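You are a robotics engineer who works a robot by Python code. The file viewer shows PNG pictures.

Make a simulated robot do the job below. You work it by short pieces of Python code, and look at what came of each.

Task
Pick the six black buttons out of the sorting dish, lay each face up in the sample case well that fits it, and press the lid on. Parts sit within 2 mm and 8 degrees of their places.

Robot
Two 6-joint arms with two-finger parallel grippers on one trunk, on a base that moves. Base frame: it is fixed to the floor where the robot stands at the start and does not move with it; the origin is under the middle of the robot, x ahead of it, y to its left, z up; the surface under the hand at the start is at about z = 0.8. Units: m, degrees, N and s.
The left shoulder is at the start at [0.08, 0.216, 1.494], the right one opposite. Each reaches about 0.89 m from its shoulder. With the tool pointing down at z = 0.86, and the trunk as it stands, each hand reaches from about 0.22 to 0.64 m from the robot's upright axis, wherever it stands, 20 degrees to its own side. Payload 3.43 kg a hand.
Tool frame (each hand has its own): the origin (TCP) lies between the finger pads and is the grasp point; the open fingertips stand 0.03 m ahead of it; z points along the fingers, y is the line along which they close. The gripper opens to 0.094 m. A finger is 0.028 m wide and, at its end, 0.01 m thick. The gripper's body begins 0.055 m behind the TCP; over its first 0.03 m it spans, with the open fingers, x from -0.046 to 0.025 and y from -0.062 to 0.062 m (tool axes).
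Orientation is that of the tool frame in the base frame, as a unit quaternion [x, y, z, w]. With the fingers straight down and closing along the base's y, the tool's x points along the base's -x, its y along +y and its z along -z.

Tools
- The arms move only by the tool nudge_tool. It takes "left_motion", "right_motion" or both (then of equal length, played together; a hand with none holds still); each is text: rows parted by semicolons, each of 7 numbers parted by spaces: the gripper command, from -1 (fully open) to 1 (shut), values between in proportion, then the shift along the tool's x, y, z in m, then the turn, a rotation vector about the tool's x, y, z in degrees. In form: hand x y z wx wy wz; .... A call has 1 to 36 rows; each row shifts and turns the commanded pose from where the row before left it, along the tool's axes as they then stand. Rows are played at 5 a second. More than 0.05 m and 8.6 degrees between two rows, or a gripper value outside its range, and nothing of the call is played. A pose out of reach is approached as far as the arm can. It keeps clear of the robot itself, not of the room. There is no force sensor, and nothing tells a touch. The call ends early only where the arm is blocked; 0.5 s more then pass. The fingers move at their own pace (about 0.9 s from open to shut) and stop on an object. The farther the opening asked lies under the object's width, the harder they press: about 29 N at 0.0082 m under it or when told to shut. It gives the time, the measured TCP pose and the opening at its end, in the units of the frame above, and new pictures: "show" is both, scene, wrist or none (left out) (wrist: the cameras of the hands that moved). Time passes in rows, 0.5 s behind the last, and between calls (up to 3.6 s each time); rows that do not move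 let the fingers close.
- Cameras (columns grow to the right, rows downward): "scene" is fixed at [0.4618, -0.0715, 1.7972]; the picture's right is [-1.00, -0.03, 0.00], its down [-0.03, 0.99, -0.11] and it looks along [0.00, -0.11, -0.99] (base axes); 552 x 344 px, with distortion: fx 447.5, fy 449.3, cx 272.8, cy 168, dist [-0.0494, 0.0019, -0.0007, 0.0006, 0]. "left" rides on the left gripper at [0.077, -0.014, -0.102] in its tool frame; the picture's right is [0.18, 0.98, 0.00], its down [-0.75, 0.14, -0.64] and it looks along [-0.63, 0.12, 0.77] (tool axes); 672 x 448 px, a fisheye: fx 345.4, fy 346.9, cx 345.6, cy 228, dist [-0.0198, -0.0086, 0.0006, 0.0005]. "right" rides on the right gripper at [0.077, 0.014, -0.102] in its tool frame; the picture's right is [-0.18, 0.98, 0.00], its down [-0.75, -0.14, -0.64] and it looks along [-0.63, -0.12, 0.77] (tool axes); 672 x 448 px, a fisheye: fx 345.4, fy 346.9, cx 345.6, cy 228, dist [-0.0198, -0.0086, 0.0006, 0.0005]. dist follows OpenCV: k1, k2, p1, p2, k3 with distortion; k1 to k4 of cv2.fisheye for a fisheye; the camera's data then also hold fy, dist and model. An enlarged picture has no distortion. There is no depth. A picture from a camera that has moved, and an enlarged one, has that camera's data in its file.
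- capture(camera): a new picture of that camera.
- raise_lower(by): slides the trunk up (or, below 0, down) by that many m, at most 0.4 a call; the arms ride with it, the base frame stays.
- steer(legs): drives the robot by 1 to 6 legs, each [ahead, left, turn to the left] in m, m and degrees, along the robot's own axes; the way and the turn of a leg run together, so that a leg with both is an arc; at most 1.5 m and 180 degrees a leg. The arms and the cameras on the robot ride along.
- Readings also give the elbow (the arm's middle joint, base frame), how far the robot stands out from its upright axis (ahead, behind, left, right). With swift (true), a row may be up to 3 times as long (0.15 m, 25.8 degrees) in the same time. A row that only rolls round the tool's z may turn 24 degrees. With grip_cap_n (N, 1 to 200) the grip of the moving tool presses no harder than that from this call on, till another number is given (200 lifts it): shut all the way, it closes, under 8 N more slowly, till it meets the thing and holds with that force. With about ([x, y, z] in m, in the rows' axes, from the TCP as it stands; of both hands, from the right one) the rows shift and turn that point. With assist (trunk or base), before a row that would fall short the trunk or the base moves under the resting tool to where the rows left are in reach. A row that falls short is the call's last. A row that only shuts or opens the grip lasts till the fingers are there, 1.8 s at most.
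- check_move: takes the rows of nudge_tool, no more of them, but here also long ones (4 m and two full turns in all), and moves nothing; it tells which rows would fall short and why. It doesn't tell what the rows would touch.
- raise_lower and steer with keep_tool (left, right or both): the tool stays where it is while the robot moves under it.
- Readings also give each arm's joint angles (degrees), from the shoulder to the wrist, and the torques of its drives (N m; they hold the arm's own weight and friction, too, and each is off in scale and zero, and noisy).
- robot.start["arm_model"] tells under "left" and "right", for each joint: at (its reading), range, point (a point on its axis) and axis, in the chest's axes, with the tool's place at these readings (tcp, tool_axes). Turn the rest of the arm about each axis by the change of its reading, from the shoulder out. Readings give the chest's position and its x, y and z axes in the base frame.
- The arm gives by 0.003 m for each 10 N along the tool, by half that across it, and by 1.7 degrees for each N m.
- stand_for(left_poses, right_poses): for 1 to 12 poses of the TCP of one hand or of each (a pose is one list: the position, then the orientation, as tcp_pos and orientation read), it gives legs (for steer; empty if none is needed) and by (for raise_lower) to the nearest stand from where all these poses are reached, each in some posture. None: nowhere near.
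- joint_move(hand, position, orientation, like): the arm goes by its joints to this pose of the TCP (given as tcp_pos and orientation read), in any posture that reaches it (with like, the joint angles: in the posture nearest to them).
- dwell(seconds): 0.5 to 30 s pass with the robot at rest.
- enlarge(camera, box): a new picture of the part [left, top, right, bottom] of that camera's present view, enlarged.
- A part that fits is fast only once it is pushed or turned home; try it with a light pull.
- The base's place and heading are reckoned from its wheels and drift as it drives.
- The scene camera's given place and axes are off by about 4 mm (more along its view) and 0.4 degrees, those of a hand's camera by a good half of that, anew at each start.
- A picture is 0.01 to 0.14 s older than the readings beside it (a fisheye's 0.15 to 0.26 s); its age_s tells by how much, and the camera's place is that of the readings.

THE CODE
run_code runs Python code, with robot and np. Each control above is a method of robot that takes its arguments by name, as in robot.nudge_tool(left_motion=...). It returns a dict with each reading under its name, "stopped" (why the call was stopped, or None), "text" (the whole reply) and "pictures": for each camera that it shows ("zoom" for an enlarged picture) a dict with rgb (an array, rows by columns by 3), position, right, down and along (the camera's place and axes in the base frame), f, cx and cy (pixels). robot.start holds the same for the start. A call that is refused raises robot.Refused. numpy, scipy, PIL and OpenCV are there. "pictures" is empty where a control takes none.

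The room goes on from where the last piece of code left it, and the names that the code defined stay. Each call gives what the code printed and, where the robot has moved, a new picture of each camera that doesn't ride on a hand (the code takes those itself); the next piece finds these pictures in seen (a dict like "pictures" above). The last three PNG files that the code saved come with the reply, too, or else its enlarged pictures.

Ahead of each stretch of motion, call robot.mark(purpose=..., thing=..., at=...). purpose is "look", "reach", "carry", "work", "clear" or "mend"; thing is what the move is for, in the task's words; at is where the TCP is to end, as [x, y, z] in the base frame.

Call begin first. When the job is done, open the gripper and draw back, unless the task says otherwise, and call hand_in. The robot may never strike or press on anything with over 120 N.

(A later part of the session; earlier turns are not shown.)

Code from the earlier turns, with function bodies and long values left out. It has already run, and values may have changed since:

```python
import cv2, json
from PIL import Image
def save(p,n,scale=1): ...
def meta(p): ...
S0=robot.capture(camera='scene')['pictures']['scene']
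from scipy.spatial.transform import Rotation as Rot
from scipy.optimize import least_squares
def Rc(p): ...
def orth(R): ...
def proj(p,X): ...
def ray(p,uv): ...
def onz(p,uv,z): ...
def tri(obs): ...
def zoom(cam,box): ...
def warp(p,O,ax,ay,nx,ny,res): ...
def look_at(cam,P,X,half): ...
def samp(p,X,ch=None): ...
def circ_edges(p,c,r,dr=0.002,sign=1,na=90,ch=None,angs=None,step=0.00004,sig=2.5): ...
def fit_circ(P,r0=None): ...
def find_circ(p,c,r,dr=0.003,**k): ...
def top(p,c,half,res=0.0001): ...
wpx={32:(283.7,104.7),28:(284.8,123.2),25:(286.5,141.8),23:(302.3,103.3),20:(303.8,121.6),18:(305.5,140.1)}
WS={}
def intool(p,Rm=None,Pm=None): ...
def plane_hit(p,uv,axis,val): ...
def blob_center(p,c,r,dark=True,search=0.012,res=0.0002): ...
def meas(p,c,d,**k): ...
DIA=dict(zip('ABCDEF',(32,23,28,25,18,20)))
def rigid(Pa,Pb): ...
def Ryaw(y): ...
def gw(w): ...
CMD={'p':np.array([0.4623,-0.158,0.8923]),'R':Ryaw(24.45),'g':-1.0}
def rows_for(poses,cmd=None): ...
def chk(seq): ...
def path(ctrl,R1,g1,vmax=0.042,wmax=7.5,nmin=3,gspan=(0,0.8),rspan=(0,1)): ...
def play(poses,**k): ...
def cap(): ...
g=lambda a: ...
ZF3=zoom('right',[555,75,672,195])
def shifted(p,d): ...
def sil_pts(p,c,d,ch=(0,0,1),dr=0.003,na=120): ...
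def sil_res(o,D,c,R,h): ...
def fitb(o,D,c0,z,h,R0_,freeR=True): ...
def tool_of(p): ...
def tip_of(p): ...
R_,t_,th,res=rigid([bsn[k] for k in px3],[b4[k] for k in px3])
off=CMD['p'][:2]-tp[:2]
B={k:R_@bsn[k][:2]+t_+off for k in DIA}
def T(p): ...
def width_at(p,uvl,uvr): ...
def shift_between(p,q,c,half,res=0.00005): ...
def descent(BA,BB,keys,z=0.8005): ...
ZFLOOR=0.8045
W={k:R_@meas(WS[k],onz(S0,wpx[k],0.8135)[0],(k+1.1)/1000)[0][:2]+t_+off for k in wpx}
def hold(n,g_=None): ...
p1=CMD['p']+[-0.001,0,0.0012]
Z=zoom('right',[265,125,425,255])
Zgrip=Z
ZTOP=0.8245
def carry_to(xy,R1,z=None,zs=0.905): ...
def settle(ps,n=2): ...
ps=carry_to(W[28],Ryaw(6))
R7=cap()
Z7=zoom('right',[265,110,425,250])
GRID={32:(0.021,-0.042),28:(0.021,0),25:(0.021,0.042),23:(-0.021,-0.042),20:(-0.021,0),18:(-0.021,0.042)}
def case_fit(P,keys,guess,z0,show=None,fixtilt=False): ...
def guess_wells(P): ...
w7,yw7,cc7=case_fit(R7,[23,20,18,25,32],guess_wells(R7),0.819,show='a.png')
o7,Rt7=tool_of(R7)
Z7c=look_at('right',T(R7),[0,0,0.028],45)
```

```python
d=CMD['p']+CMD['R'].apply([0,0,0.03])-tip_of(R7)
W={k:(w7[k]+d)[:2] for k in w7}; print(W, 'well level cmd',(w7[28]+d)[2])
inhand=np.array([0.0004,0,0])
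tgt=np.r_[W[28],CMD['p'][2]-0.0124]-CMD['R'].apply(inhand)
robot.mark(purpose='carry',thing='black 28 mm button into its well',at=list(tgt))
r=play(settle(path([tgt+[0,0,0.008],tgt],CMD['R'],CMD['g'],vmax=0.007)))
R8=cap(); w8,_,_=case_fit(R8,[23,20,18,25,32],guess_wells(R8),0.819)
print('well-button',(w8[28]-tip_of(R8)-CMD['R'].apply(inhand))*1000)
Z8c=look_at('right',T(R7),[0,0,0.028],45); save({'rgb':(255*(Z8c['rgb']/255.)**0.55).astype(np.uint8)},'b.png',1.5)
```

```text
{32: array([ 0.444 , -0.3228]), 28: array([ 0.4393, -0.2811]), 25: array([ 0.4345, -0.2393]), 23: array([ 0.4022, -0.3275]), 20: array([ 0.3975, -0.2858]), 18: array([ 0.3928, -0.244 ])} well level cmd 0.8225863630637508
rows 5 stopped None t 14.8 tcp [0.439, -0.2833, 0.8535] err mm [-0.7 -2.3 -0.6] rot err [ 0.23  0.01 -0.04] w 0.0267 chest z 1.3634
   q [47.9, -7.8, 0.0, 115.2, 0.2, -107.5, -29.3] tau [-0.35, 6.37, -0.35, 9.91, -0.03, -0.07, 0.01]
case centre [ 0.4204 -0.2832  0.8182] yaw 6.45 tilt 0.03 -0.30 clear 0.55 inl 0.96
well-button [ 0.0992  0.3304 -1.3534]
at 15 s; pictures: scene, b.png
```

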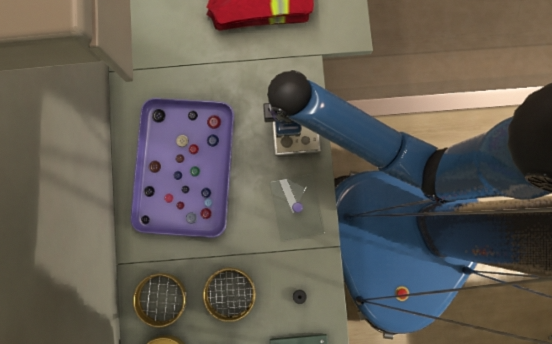

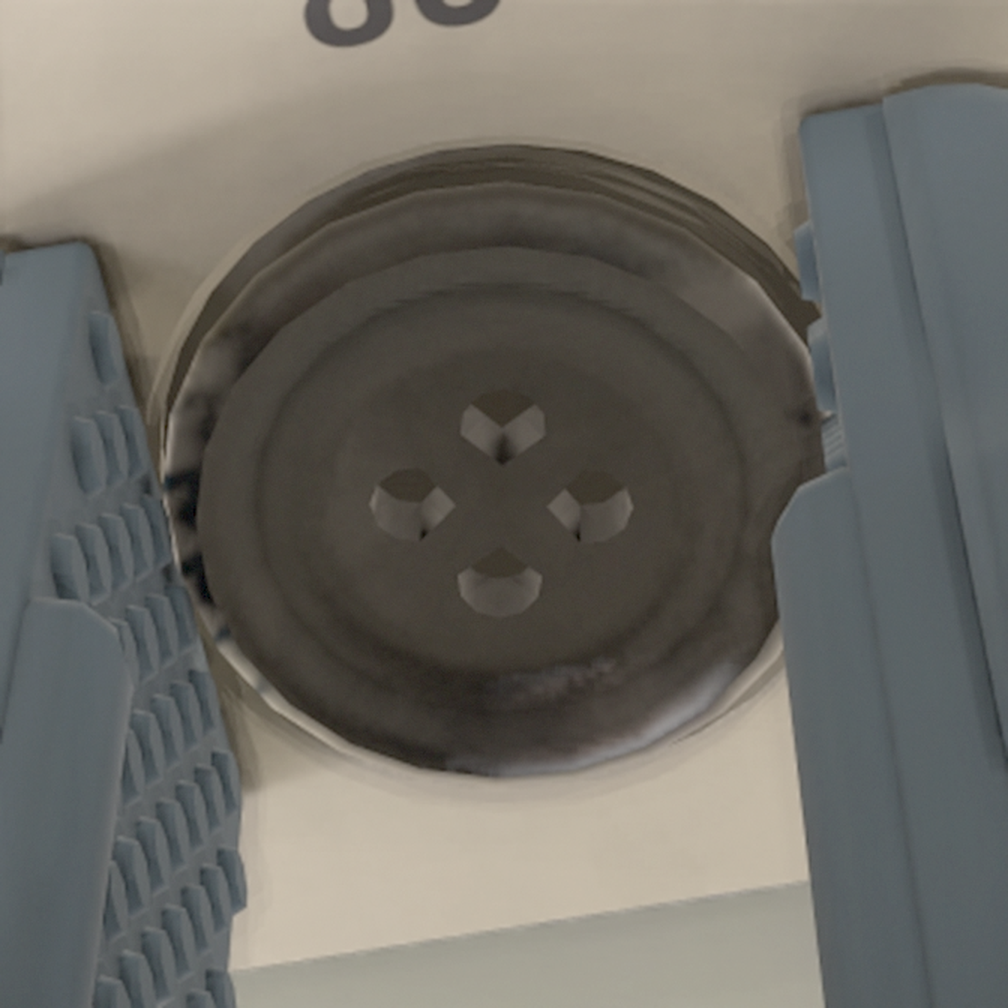

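```python
robot.mark(purpose='clear',thing='black 28 mm button',at=list(CMD['p']))
r=play(hold(2,gw(0.034)))
Z9c=look_at('right',T(R7),[0,0,0.028],55); save({'rgb':(255*(Z9c['rgb']/255.)**0.55).astype(np.uint8)},'b.png',1.5)
```

```text
rows 2 stopped None t 15.8 tcp [0.4391, -0.2833, 0.8534] err mm [-0.6 -2.3 -0.7] rot err [ 0.23  0.01 -0.04] w 0.0339 chest z 1.3634
   q [47.8, -7.8, 0.0, 115.1, 0.1, -107.4, -29.3] tau [-0.5, 6.91, -0.09, 9.37, 0.07, 0.02, 0.0]
at 16 s; pictures: scene, b.png
```

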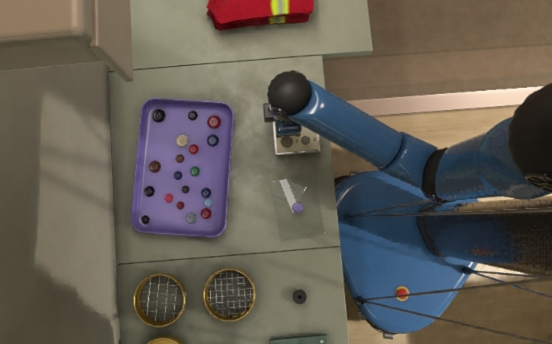

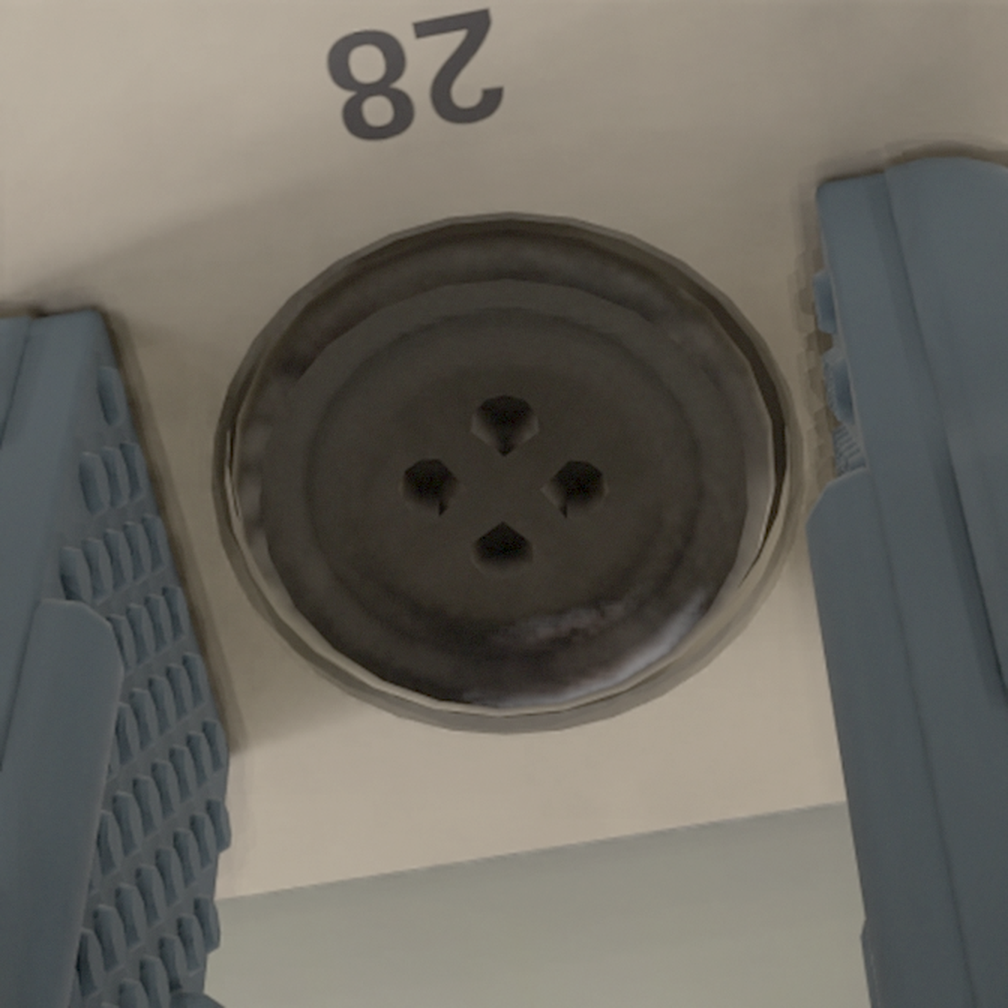

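```python
print('seated holes',plane_hit(T(Z9c),np.array([[505,423],[432,487],[574,489],[502,547]])/1.5,2,0.031))
print('held holes',plane_hit(T(Z8c),np.array([[503,425],[412,505],[591,507],[499,582]])/1.5,2,0.028))
for z in (0.029,0.030,0.031):
    print(z,plane_hit(T(Z9c),np.array([[261,490],[748,490],[505,279],[503,708]])/1.5,2,z).round(4).tolist())
wl=onz(ZF3,[[520,503],[10,618]],0.7955); print('wall',wl, wl[:,:2]@np.array([0.9946,0.1033]))
def reach_to(xy,R1,g1,z=None,zs=0.90):
    p0=CMD['p']; z=ZFLOOR+0.03+0.024 if z is None else z; e=np.r_[xy,z]
    return path([np.r_[p0[:2],zs-0.008],np.r_[p0[:2]*0.85+xy*0.15,zs-0.008],np.r_[p0[:2]*0.1+xy*0.9,zs],e],R1,g1,rspan=(0.08,0.95),gspan=(0.1,0.7))
def fwd(yaw): return np.array([np.cos(np.radians(yaw)),np.sin(np.radians(yaw))])
yaw=-52; xy=B['A']-0.008*fwd(yaw)
robot.mark(purpose='reach',thing='black 32 mm button',at=[*xy,ZFLOOR+0.03])
r=play(settle(reach_to(xy,Ryaw(yaw),gw(0.037)))); R10=cap(); save(R10,'a.png',1.5)
```

```text
seated holes [[ 0.0038  0.0009  0.031 ]
 [ 0.0009 -0.0035  0.031 ]
 [-0.0006  0.0037  0.031 ]
 [-0.0033 -0.0006  0.031 ]]
held holes [[ 0.0042  0.0008  0.028 ]
 [ 0.0012 -0.0035  0.028 ]
 [-0.0002  0.0037  0.028 ]
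 [-0.0031 -0.0007  0.028 ]]
0.029 [[0.0035, -0.0119, 0.029], [-0.0012, 0.0125, 0.029], [0.0126, 0.0025, 0.029], [-0.012, -0.0022, 0.029]]
0.03 [[0.0029, -0.0121, 0.03], [-0.0017, 0.0125, 0.03], [0.0121, 0.0024, 0.03], [-0.0127, -0.0023, 0.03]]
0.031 [[0.0023, -0.0123, 0.031], [-0.0023, 0.0125, 0.031], [0.0117, 0.0023, 0.031], [-0.0134, -0.0024, 0.031]]
wall [[ 0.8061  0.043   0.7955]
 [ 0.8191 -0.0837  0.7955]] [0.8062 0.806 ]
rows 16 stopped None t 19.1 tcp [0.7237, -0.285, 0.8577] err mm [-0.2 -0.5 -0.8] rot err [ 0.15  0.05 -0.21] w 0.0369 chest z 1.3634
   q [36.8, 39.3, 0.0, 49.6, 0.1, -89.1, 40.0] tau [-0.42, 21.39, -0.04, 9.83, -0.02, -0.14, 0.01]
at 19 s; pictures: scene, a.png
```

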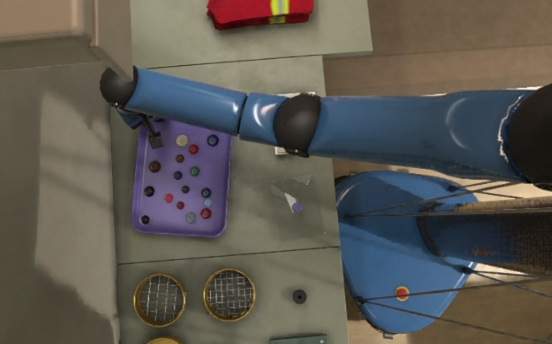

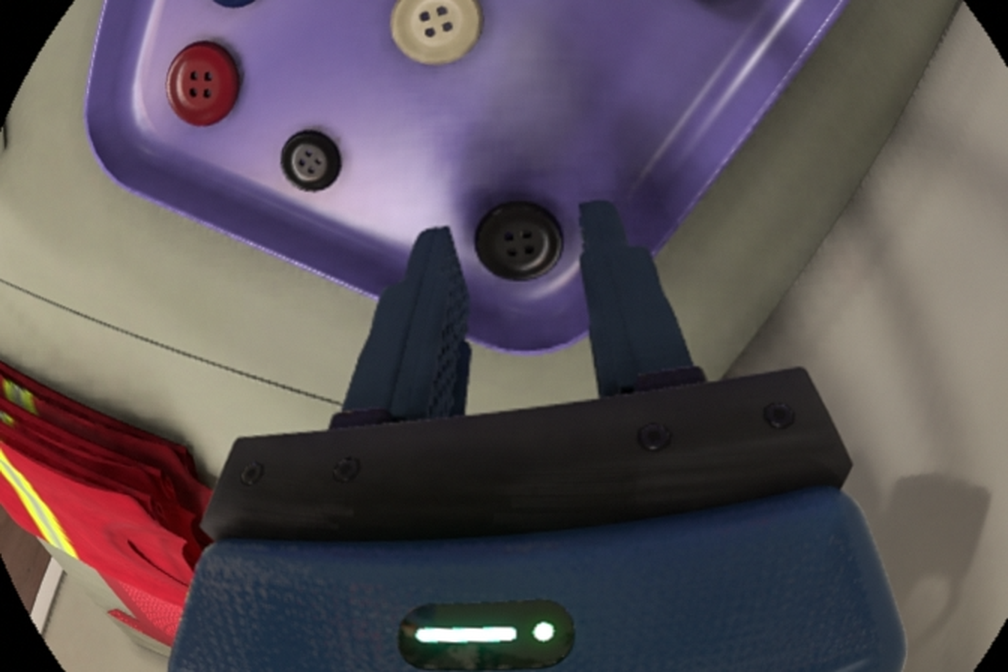

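```python
def hover_view(P,k,guess_cmd,opening,shift,name='a.png',zfloor=None,half=0.04):
    tipc=CMD['p']+CMD['R'].apply([0,0,0.03]); d=tip_of(P)-tipc
    zb=(ZFLOOR if zfloor is None else zfloor)+0.0012+d[2]
    c=np.r_[guess_cmd[:2]+d[:2],zb]
    p=look_at('right',P,c,48); pw=look_at('right',P,c,100)
    c1=blob_center(p,c,DIA[k]/2000,search=0.008)
    D=ray(p,sil_pts(p,c1,DIA[k]/1000,dr=0.002)); x,e=fitb(P['position'],D,c1,zb,0.001,DIA[k]/2000)
    c=np.r_[x[:2],zb]; print(k,'cmd frame',c-d,'dia',x[2]*2000,'res',e,'in tool',tool_of(P)[1].T@(c-tool_of(P)[0]))
    res=half/400; ims=[]
    for pp,hf in ((pw,half),(p,0.02)):
        rs=hf/350; im=(255*(top(pp,c,hf,rs)/255.)**0.6).astype(np.uint8).copy()
        px=lambda q:(int(round((c[1]+hf-q[1])/rs)),int(round((c[0]+hf-q[0])/rs)))
        for a in np.linspace(0,2*np.pi,48): cv2.circle(im,px(c[:2]+DIA[k]/2000*np.array([np.cos(a),np.sin(a)])),1,(255,255,0),-1)
        cv2.drawMarker(im,px(c),(255,255,0),cv2.MARKER_CROSS,20,1)
        for sg in (1,-1):
            q=[c[:2]+CMD['R'].apply([shift+xx,sg*(opening/2+yy),0])[:2] for xx,yy in ((-.014,0),(.014,0),(.014,.01),(-.014,.01))]
            cv2.polylines(im,[np.array([px(v) for v in q])],True,(0,255,0),1)
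        ims.append(im[:699,:699])
    Image.fromarray(np.hstack(ims)).save(name)
    return c-d,p
cA,pA=hover_view(R10,'A',B['A'],0.037,0.008)
cB,pB=hover_view(R10,'B',B['B'],0.029,0.0,name='b.png')
print(B['A'],B['B'])
```

```text
A cmd frame [ 0.7264 -0.2914  0.8057] dia 32.12164208286119 res 0.2705879878486146 in tool [-0.007  -0.0022  0.0528]
B cmd frame [ 0.6493 -0.2933  0.8057] dia 23.222379252702183 res 0.1613212150169234 in tool [ 0.0386 -0.0644  0.053 ]
[ 0.7288 -0.2908] [ 0.6503 -0.2939]
at 19 s; pictures: a.png, b.png
```

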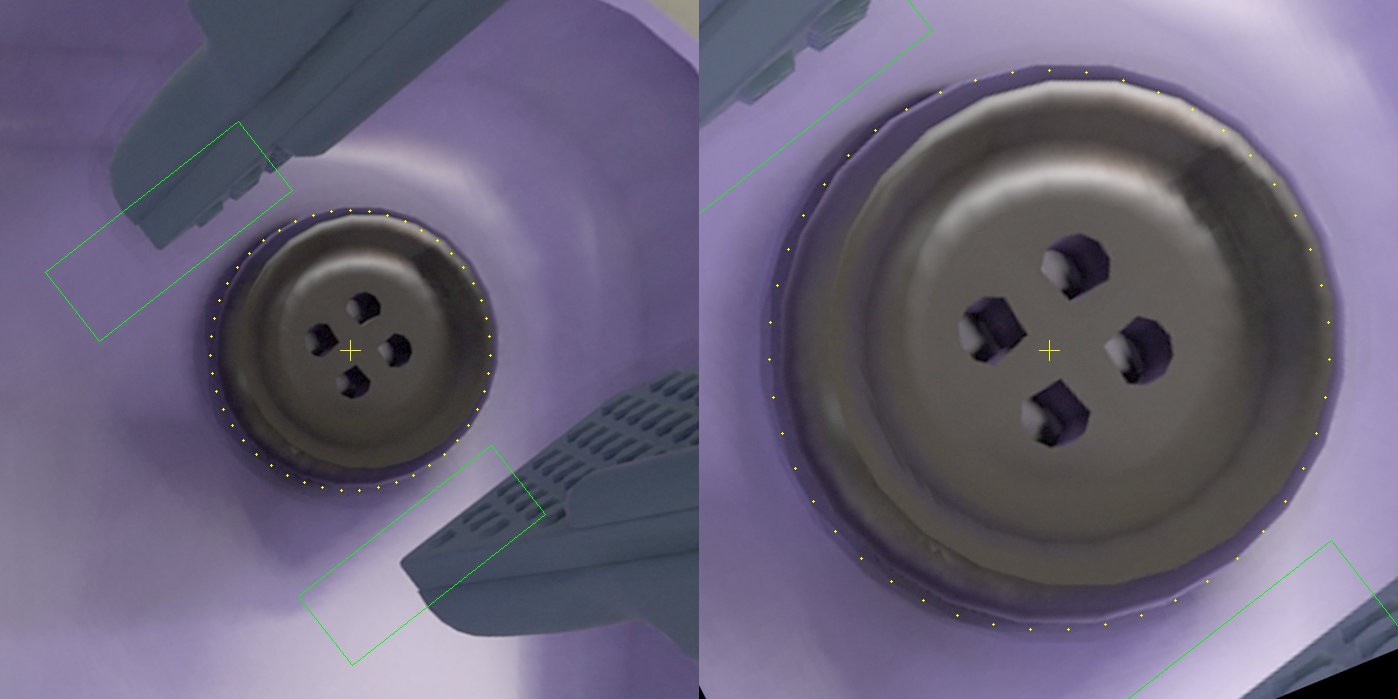

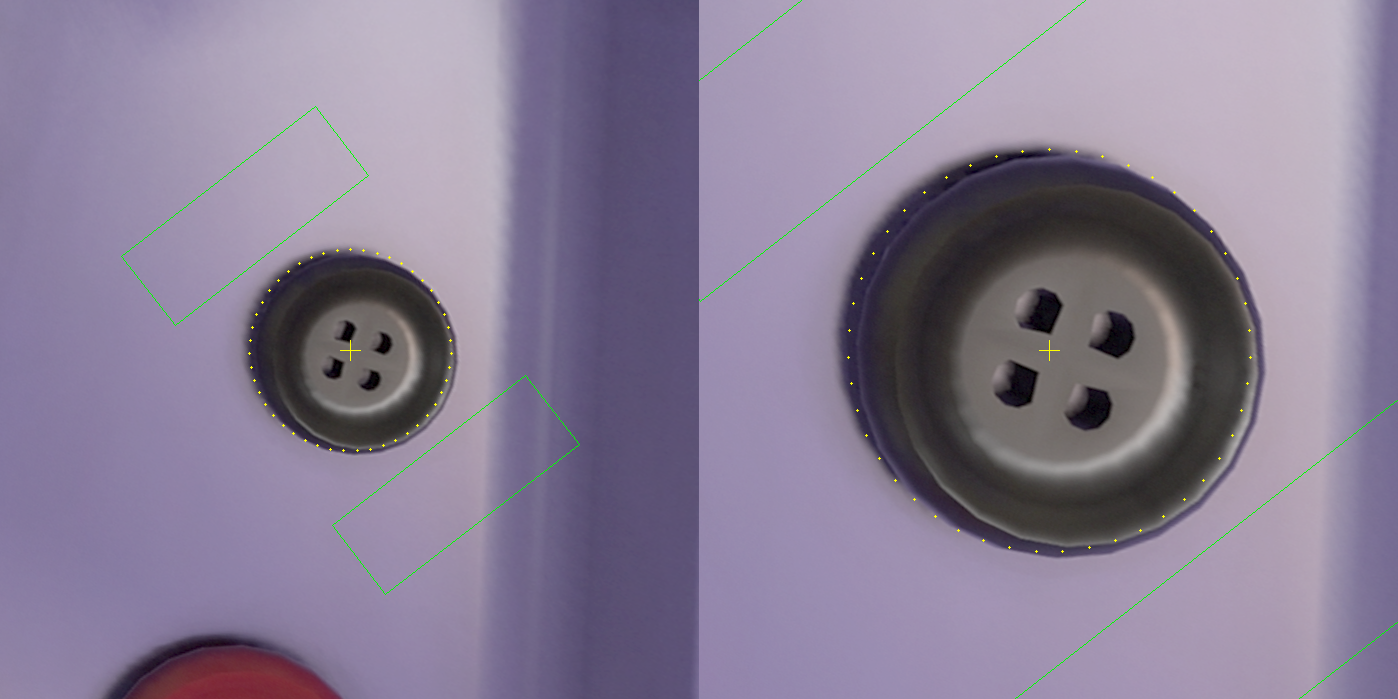

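```python
B['A']=np.array([0.7265,-0.2919]); B['B']=np.array([0.6495,-0.2936])
def descend(tgt):
    h=CMD['p'][2]-tgt[2]
    return play(settle(path([tgt+[0,0,h*0.85],tgt+[0,0,h*0.45],tgt],CMD['R'],CMD['g'],vmax=0.009)))
def inhand_pic(name='a.png',c=(0,0,0.028),half=60):
    p=look_at('right',T(R7),list(c),half); save({'rgb':(255*(p['rgb']/255.)**0.6).astype(np.uint8)},name,1.5); return p
tgt=np.r_[B['A']-0.009*fwd(-52),0.8340]
robot.mark(purpose='reach',thing='black 32 mm button',at=list(tgt))
r=descend(tgt); Z=inhand_pic(c=(-0.005,0,0.028),half=75)
```

```text
rows 6 stopped None t 20.4 tcp [0.7206, -0.2874, 0.8343] err mm [-0.4 -2.6  0.3] rot err [ 0.15  0.05 -0.21] w 0.0369 chest z 1.3634
   q [37.0, 39.8, 0.0, 44.2, 0.1, -84.2, 39.8] tau [-0.43, 21.32, -0.13, 9.86, 0.01, -0.08, -0.01]
at 20 s; pictures: scene, a.png
```

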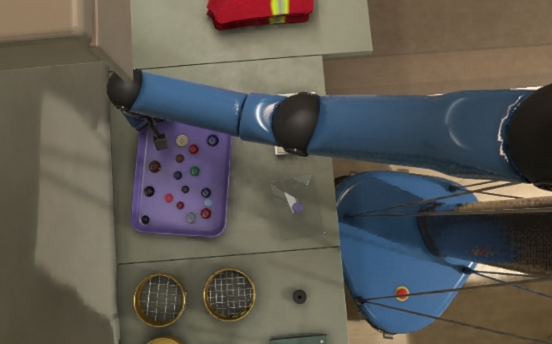

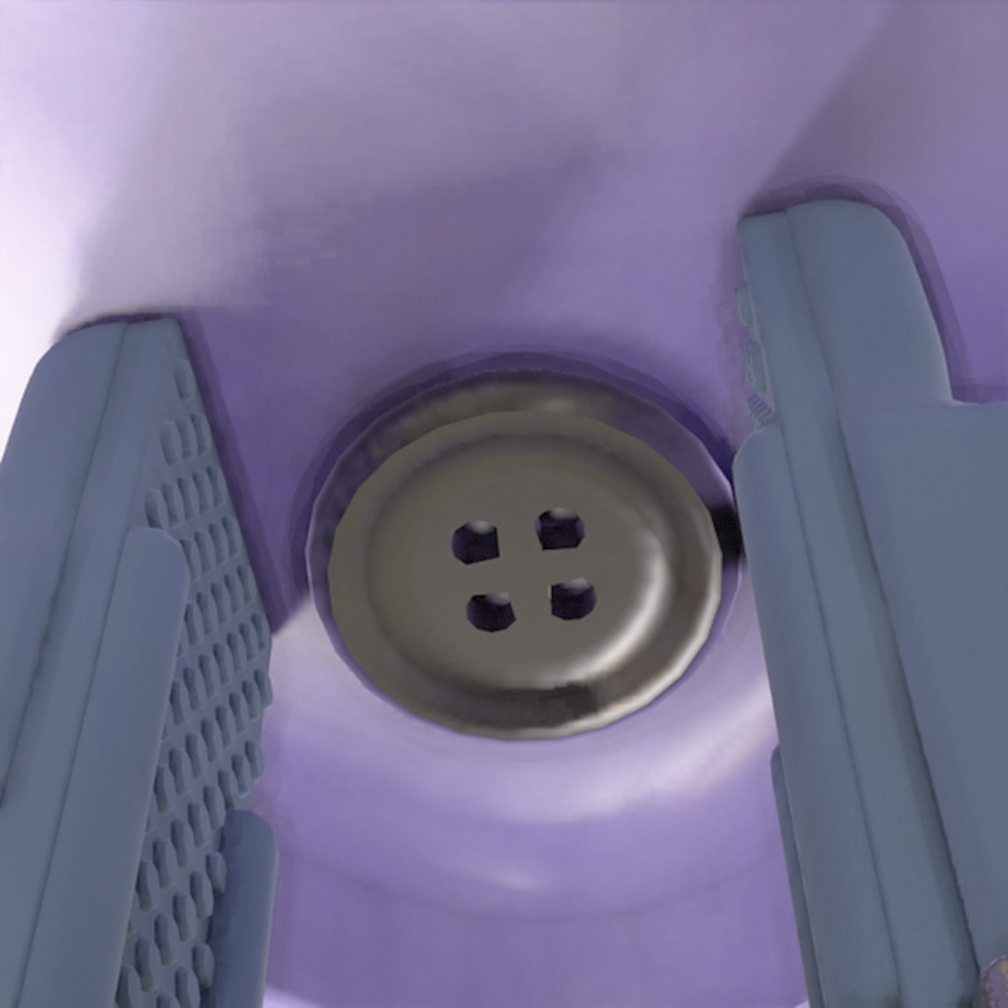

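```python
print(plane_hit(T(Z),np.array([[476,542],[560,527],[490,611],[573,598]])/1.5,2,0.0278).mean(0))
print(plane_hit(T(Z),np.array([[309,560],[742,548]])/1.5,2,0.0285))
p1=CMD['p']+[0,0,-0.0004]
r=play([(p1,CMD['R'],CMD['g']),(p1,CMD['R'],1.0)]); ZA=inhand_pic(c=(-0.007,0,0.028),half=60)
```

```text
[-0.009   0.0011  0.0278]
[[-0.0056 -0.0144  0.0285]
 [-0.0105  0.0169  0.0285]]
rows 2 stopped None t 21.5 tcp [0.7203, -0.2863, 0.8338] err mm [-0.7 -1.5  0.2] rot err [ 0.15  0.05 -0.21] w 0.0309 chest z 1.3634
   q [37.0, 39.7, 0.0, 44.5, 0.1, -84.3, 39.8] tau [-0.61, 21.89, -0.16, 8.72, -0.01, 0.05, 0.0]
at 22 s; pictures: scene, a.png
```

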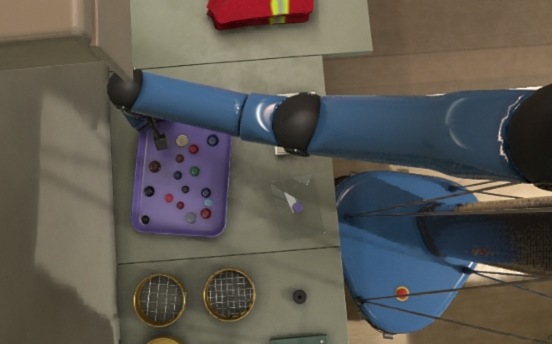

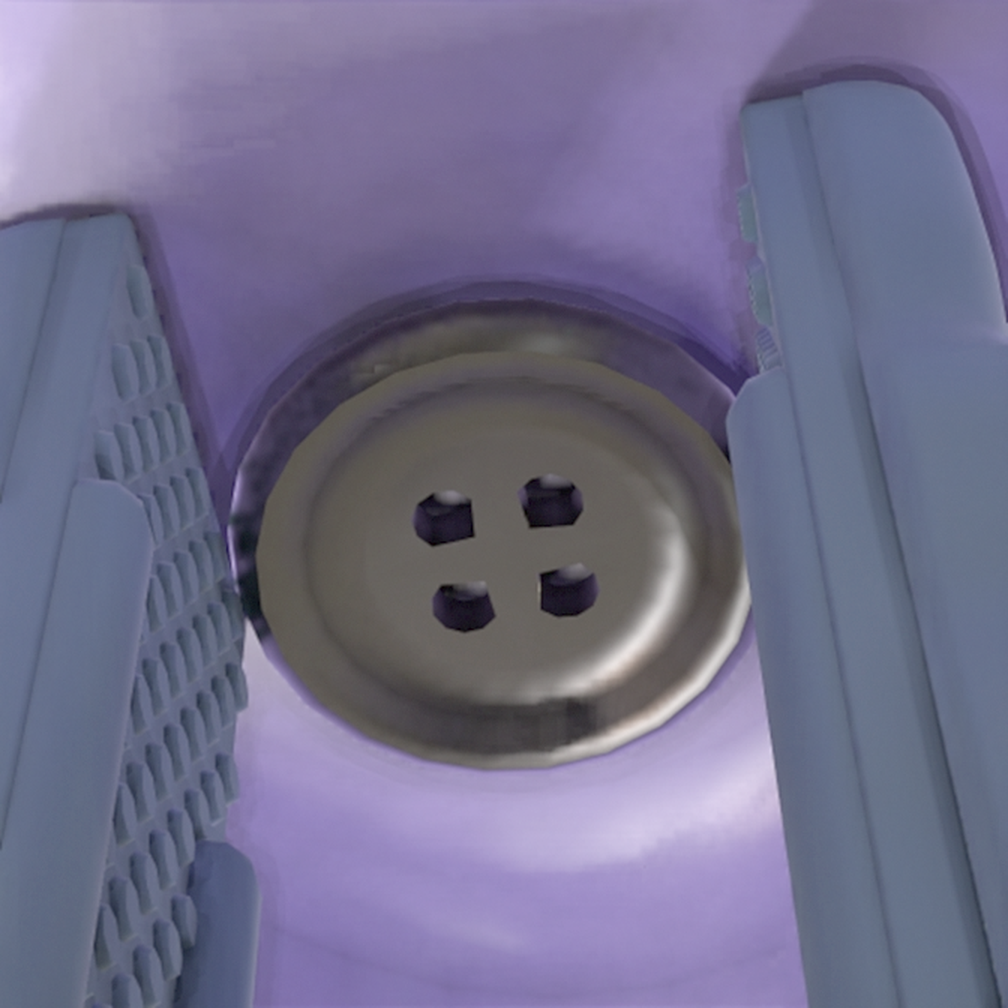

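```python
ZTOP=0.8233
hA=plane_hit(T(ZA),np.array([[444,518],[551,501],[464,606],[568,590]])/1.5,2,0.0276).mean(0); print(hA)
inhand=np.array([hA[0],0,0]); yaw=-68
xy=W[32]-Ryaw(yaw).apply(inhand)[:2]
robot.mark(purpose='carry',thing='black 32 mm button to its well',at=[*xy,ZTOP+0.031])
r=play(settle(carry_to(xy,Ryaw(yaw)))); P=cap(); save(P,'a.png',1.5)
ZA2=inhand_pic('b.png',c=(-0.007,0,0.028),half=60)
w,_,_=case_fit(P,[23,20,18,25],guess_wells(P),0.819,show='c.png')
print('well-button',(w[32]-tip_of(P)-CMD['R'].apply(inhand))*1000)
```

```text
[-0.0094  0.      0.0276]
rows 14 stopped None t 24.4 tcp [0.4393, -0.3145, 0.8645] err mm [-1.2 -0.4 -0.8] rot err [0.22 0.13 0.17] w 0.0309 chest z 1.3634
   q [53.1, -5.1, 0.0, 114.6, 0.0, -109.6, 39.3] tau [-0.06, 8.1, -0.34, 9.31, 0.03, -0.13, -0.06]
case centre [ 0.4201 -0.2848  0.818 ] yaw 6.45 tilt -0.16 0.13 clear 0.54 inl 0.98
well-button [  0.9454  -0.0969 -13.0381]
at 24 s; pictures: scene, a.png, b.png, c.png
```

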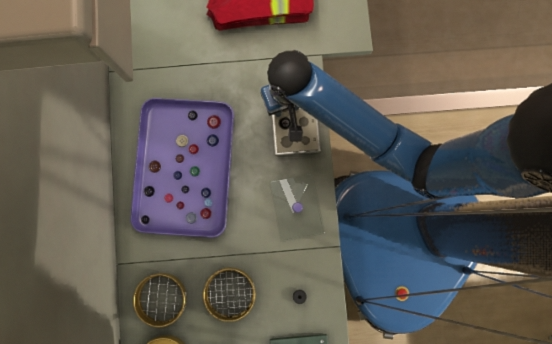

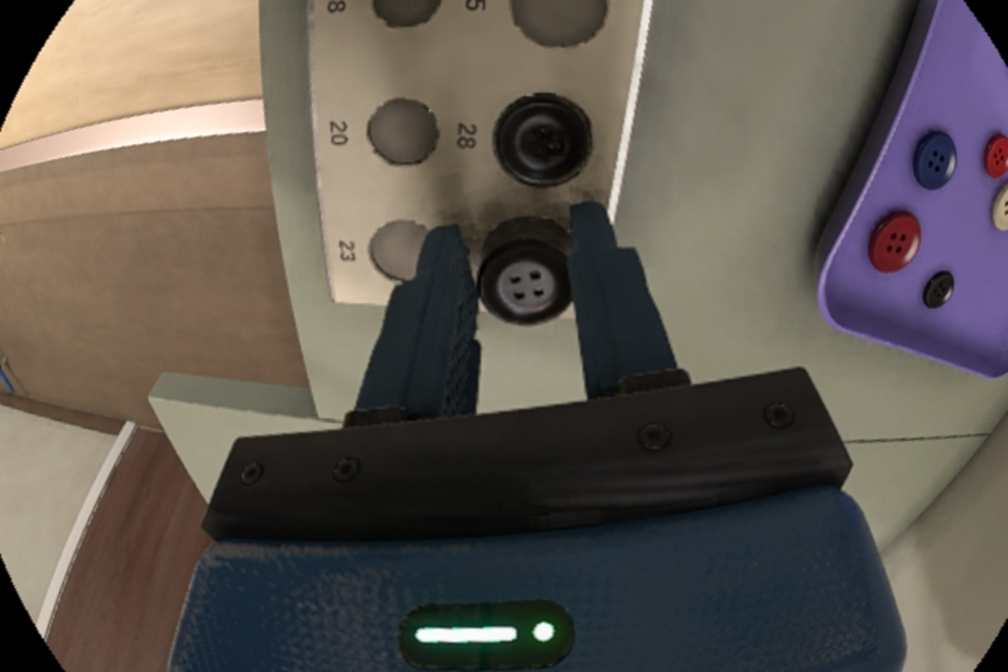

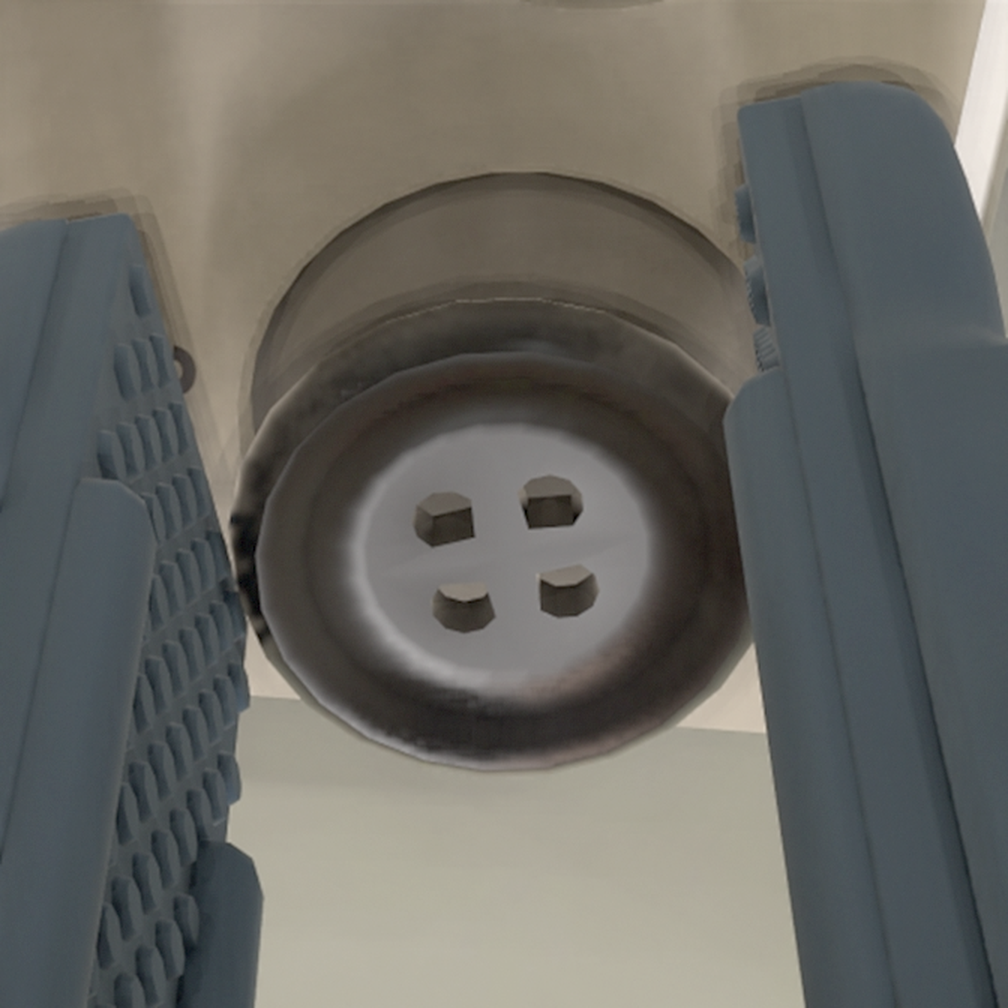

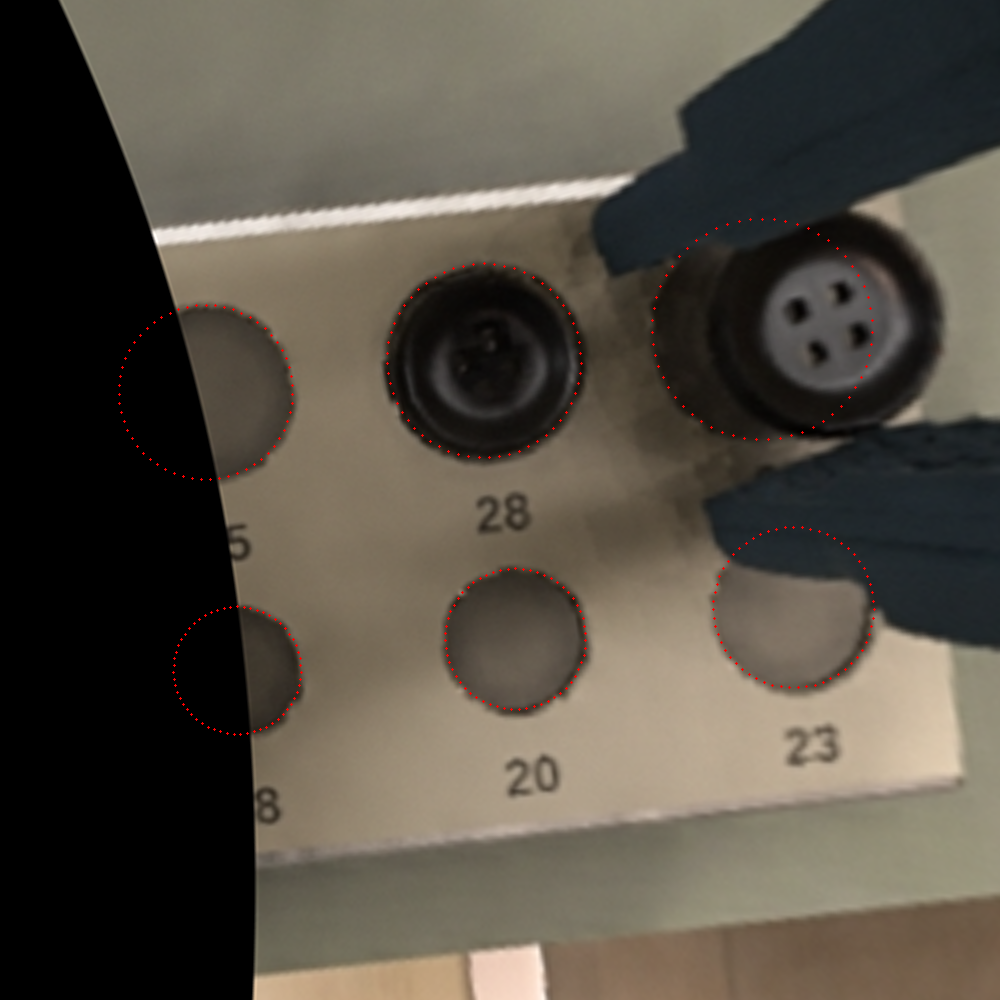

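```python
def well_err(k,keys,inhand,show=None):
    P=cap(); w,_,_=case_fit(P,keys,guess_wells(P),0.8185,show=show)
    e=w[k]-tip_of(P)-CMD['R'].apply(inhand); print('well-button mm',e*1000); return e
def lower_release(k,keys,inhand,e,name,gap=0.0012,open_by=0.006,tol=0.0006,cpic=None):
    tgt=CMD['p']+e+[0,0,gap]
    robot.mark(purpose='carry',thing=name+' into its well',at=list(tgt))
    play(settle(path([tgt+[0,0,-e[2]*0.6],tgt],CMD['R'],CMD['g'],vmax=0.007)))
    e2=well_err(k,keys,inhand)
    cpic=np.array(inhand)+[0,0,0.029]
    inhand_pic('a.png',c=cpic,half=60)
    if np.hypot(*e2[:2])<tol:
        robot.mark(purpose='clear',thing=name,at=list(CMD['p']))
        play(hold(2,gw(k/1000+open_by)))
        inhand_pic('b.png',c=cpic,half=60); print('released')
    return e2
e=w[32]-tip_of(P)-CMD['R'].apply(inhand)
e2=lower_release(32,[23,20,18,25],inhand,e,'black 32 mm button',open_by=0.005)
```

```text
rows 5 stopped None t 25.5 tcp [0.441, -0.3148, 0.8534] err mm [-0.4 -0.6 -0.1] rot err [0.22 0.13 0.17] w 0.0309 chest z 1.3634
   q [52.9, -5.2, 0.0, 112.6, 0.0, -107.5, 39.4] tau [-0.75, 6.82, -0.48, 9.58, 0.05, -0.08, -0.01]
case centre [ 0.4201 -0.2862  0.8179] yaw 6.46 tilt -0.24 0.11 clear 0.54 inl 0.98
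well-button mm [-1.1316  0.0677 -1.3484]
at 26 s; pictures: scene, a.png
```

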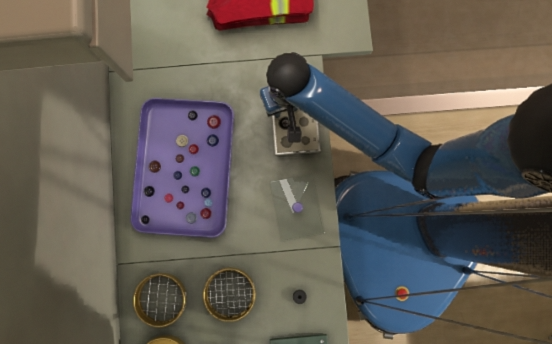

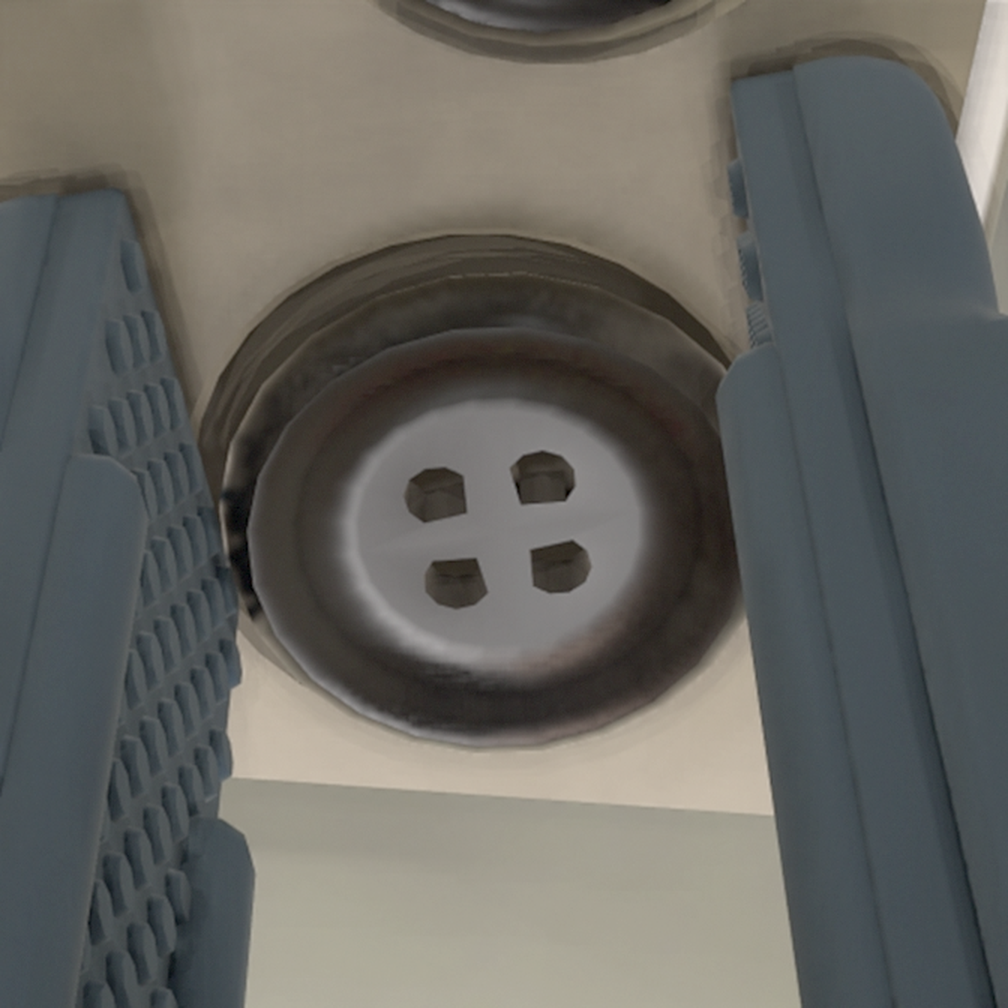

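```python
def trim_release(k,keys,inhand,e,name,open_by=0.006,tol=0.0006,gain=0.85,gap=0.0012):
    tgt=CMD['p']+np.r_[e[:2]*gain,min(0,e[2]+gap)]
    robot.mark(purpose='carry',thing=name+' into its well',at=list(tgt))
    play(settle([(tgt,CMD['R'],CMD['g'])]))
    e2=well_err(k,keys,inhand); cpic=np.array(inhand)+[0,0,0.029]
    inhand_pic('a.png',c=cpic,half=60)
    if np.hypot(*e2[:2])<tol:
        robot.mark(purpose='clear',thing=name,at=list(CMD['p']))
        play(hold(2,gw(k/1000+open_by))); inhand_pic('b.png',c=cpic,half=60); print('released')
    return e2
e2=trim_release(32,[23,20,18,25],inhand,e2,'black 32 mm button',open_by=0.005)
```

```text
rows 3 stopped None t 26.2 tcp [0.4409, -0.3132, 0.8533] err mm [ 0.5  0.9 -0. ] rot err [0.06 0.09 0.17] w 0.0309 chest z 1.3634
   q [53.1, -5.4, 0.0, 112.8, 0.0, -107.5, 39.3] tau [-0.22, 6.87, -0.38, 9.39, -0.01, -0.16, -0.05]
case centre [ 0.4194 -0.2855  0.819 ] yaw 6.43 tilt -0.20 0.02 clear 0.55 inl 0.98
well-button mm [-0.4367  0.0129 -1.396 ]
rows 2 stopped None t 27.2 tcp [0.4408, -0.3133, 0.8533] err mm [ 0.4  0.8 -0. ] rot err [ 0.16  0.03 -0.4 ] w 0.0367 chest z 1.3634
   q [53.0, -5.4, 0.0, 112.8, 0.0, -107.5, 39.8] tau [-0.15, 7.79, -0.1, 9.21, 0.1, -0.04, -0.02]
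released
at 27 s; pictures: scene, a.png, b.png
```

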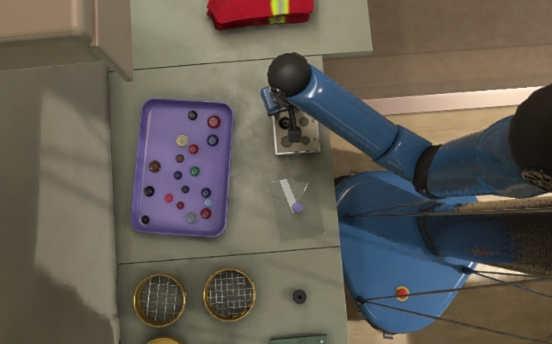

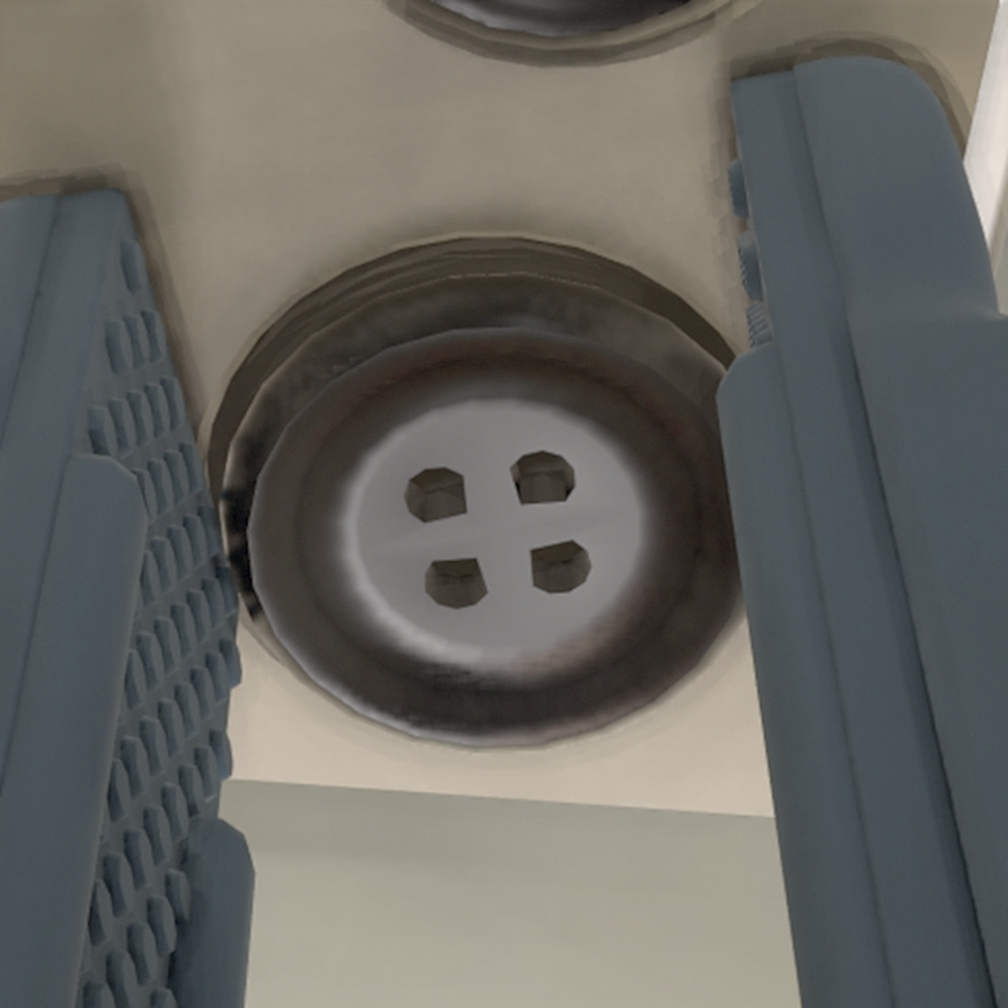

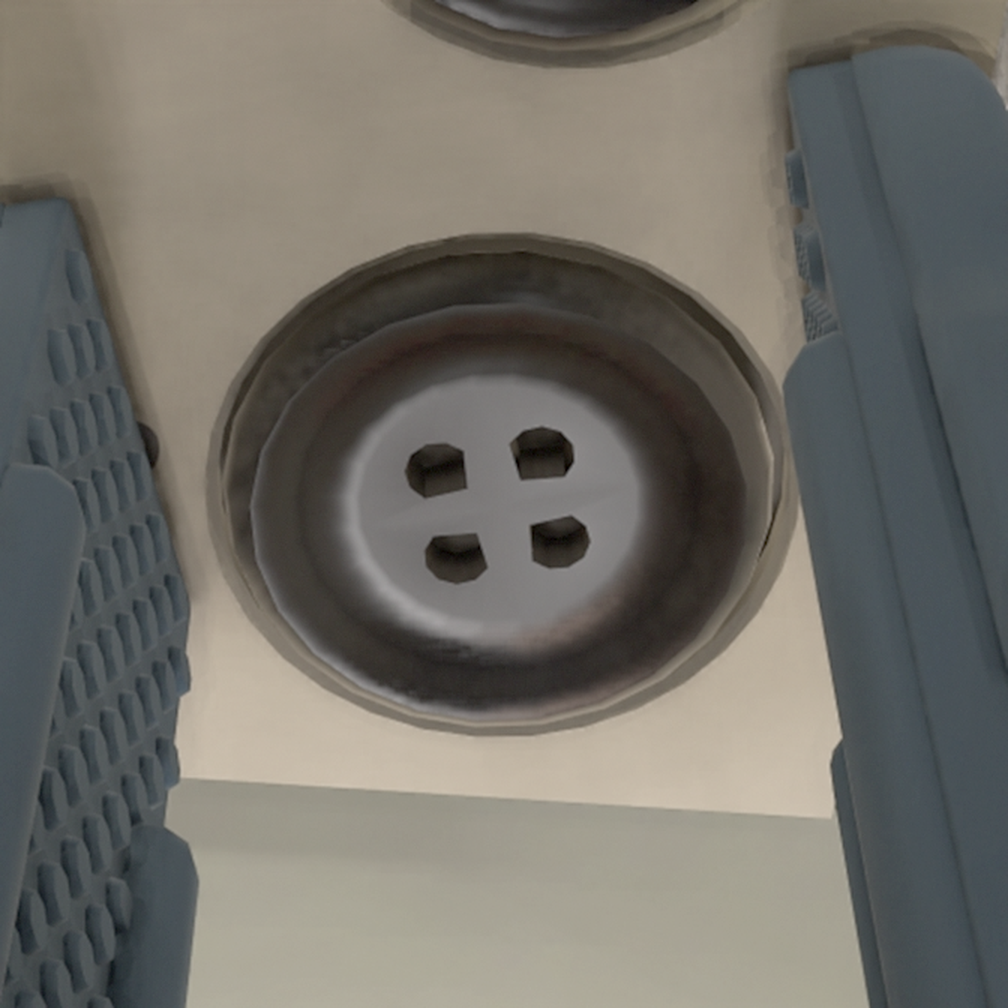

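```python
yaw=-91; xy=B['B']-0.002*fwd(yaw)
robot.mark(purpose='reach',thing='black 23 mm button',at=[*xy,ZFLOOR+0.03])
r=play(settle(reach_to(xy,Ryaw(yaw),gw(0.029)))); P=cap(); save(P,'b.png',1.5)
cB,pB=hover_view(P,'B',B['B'],0.029,0.002)
```

```text
rows 11 stopped None t 29.6 tcp [0.65, -0.292, 0.8594] err mm [ 0.5 -0.4  0.9] rot err [-0.16  0.   -0.13] w 0.0292 chest z 1.3634
   q [39.3, 24.4, 0.0, 74.9, -0.1, -99.3, 76.3] tau [-0.76, 18.04, -0.25, 10.02, 0.02, 0.0, 0.0]
B cmd frame [ 0.6514 -0.2946  0.8057] dia 23.179128652425593 res 0.14334937114742796 in tool [-0.003   0.002   0.0528]
at 30 s; pictures: scene, b.png, a.png
```

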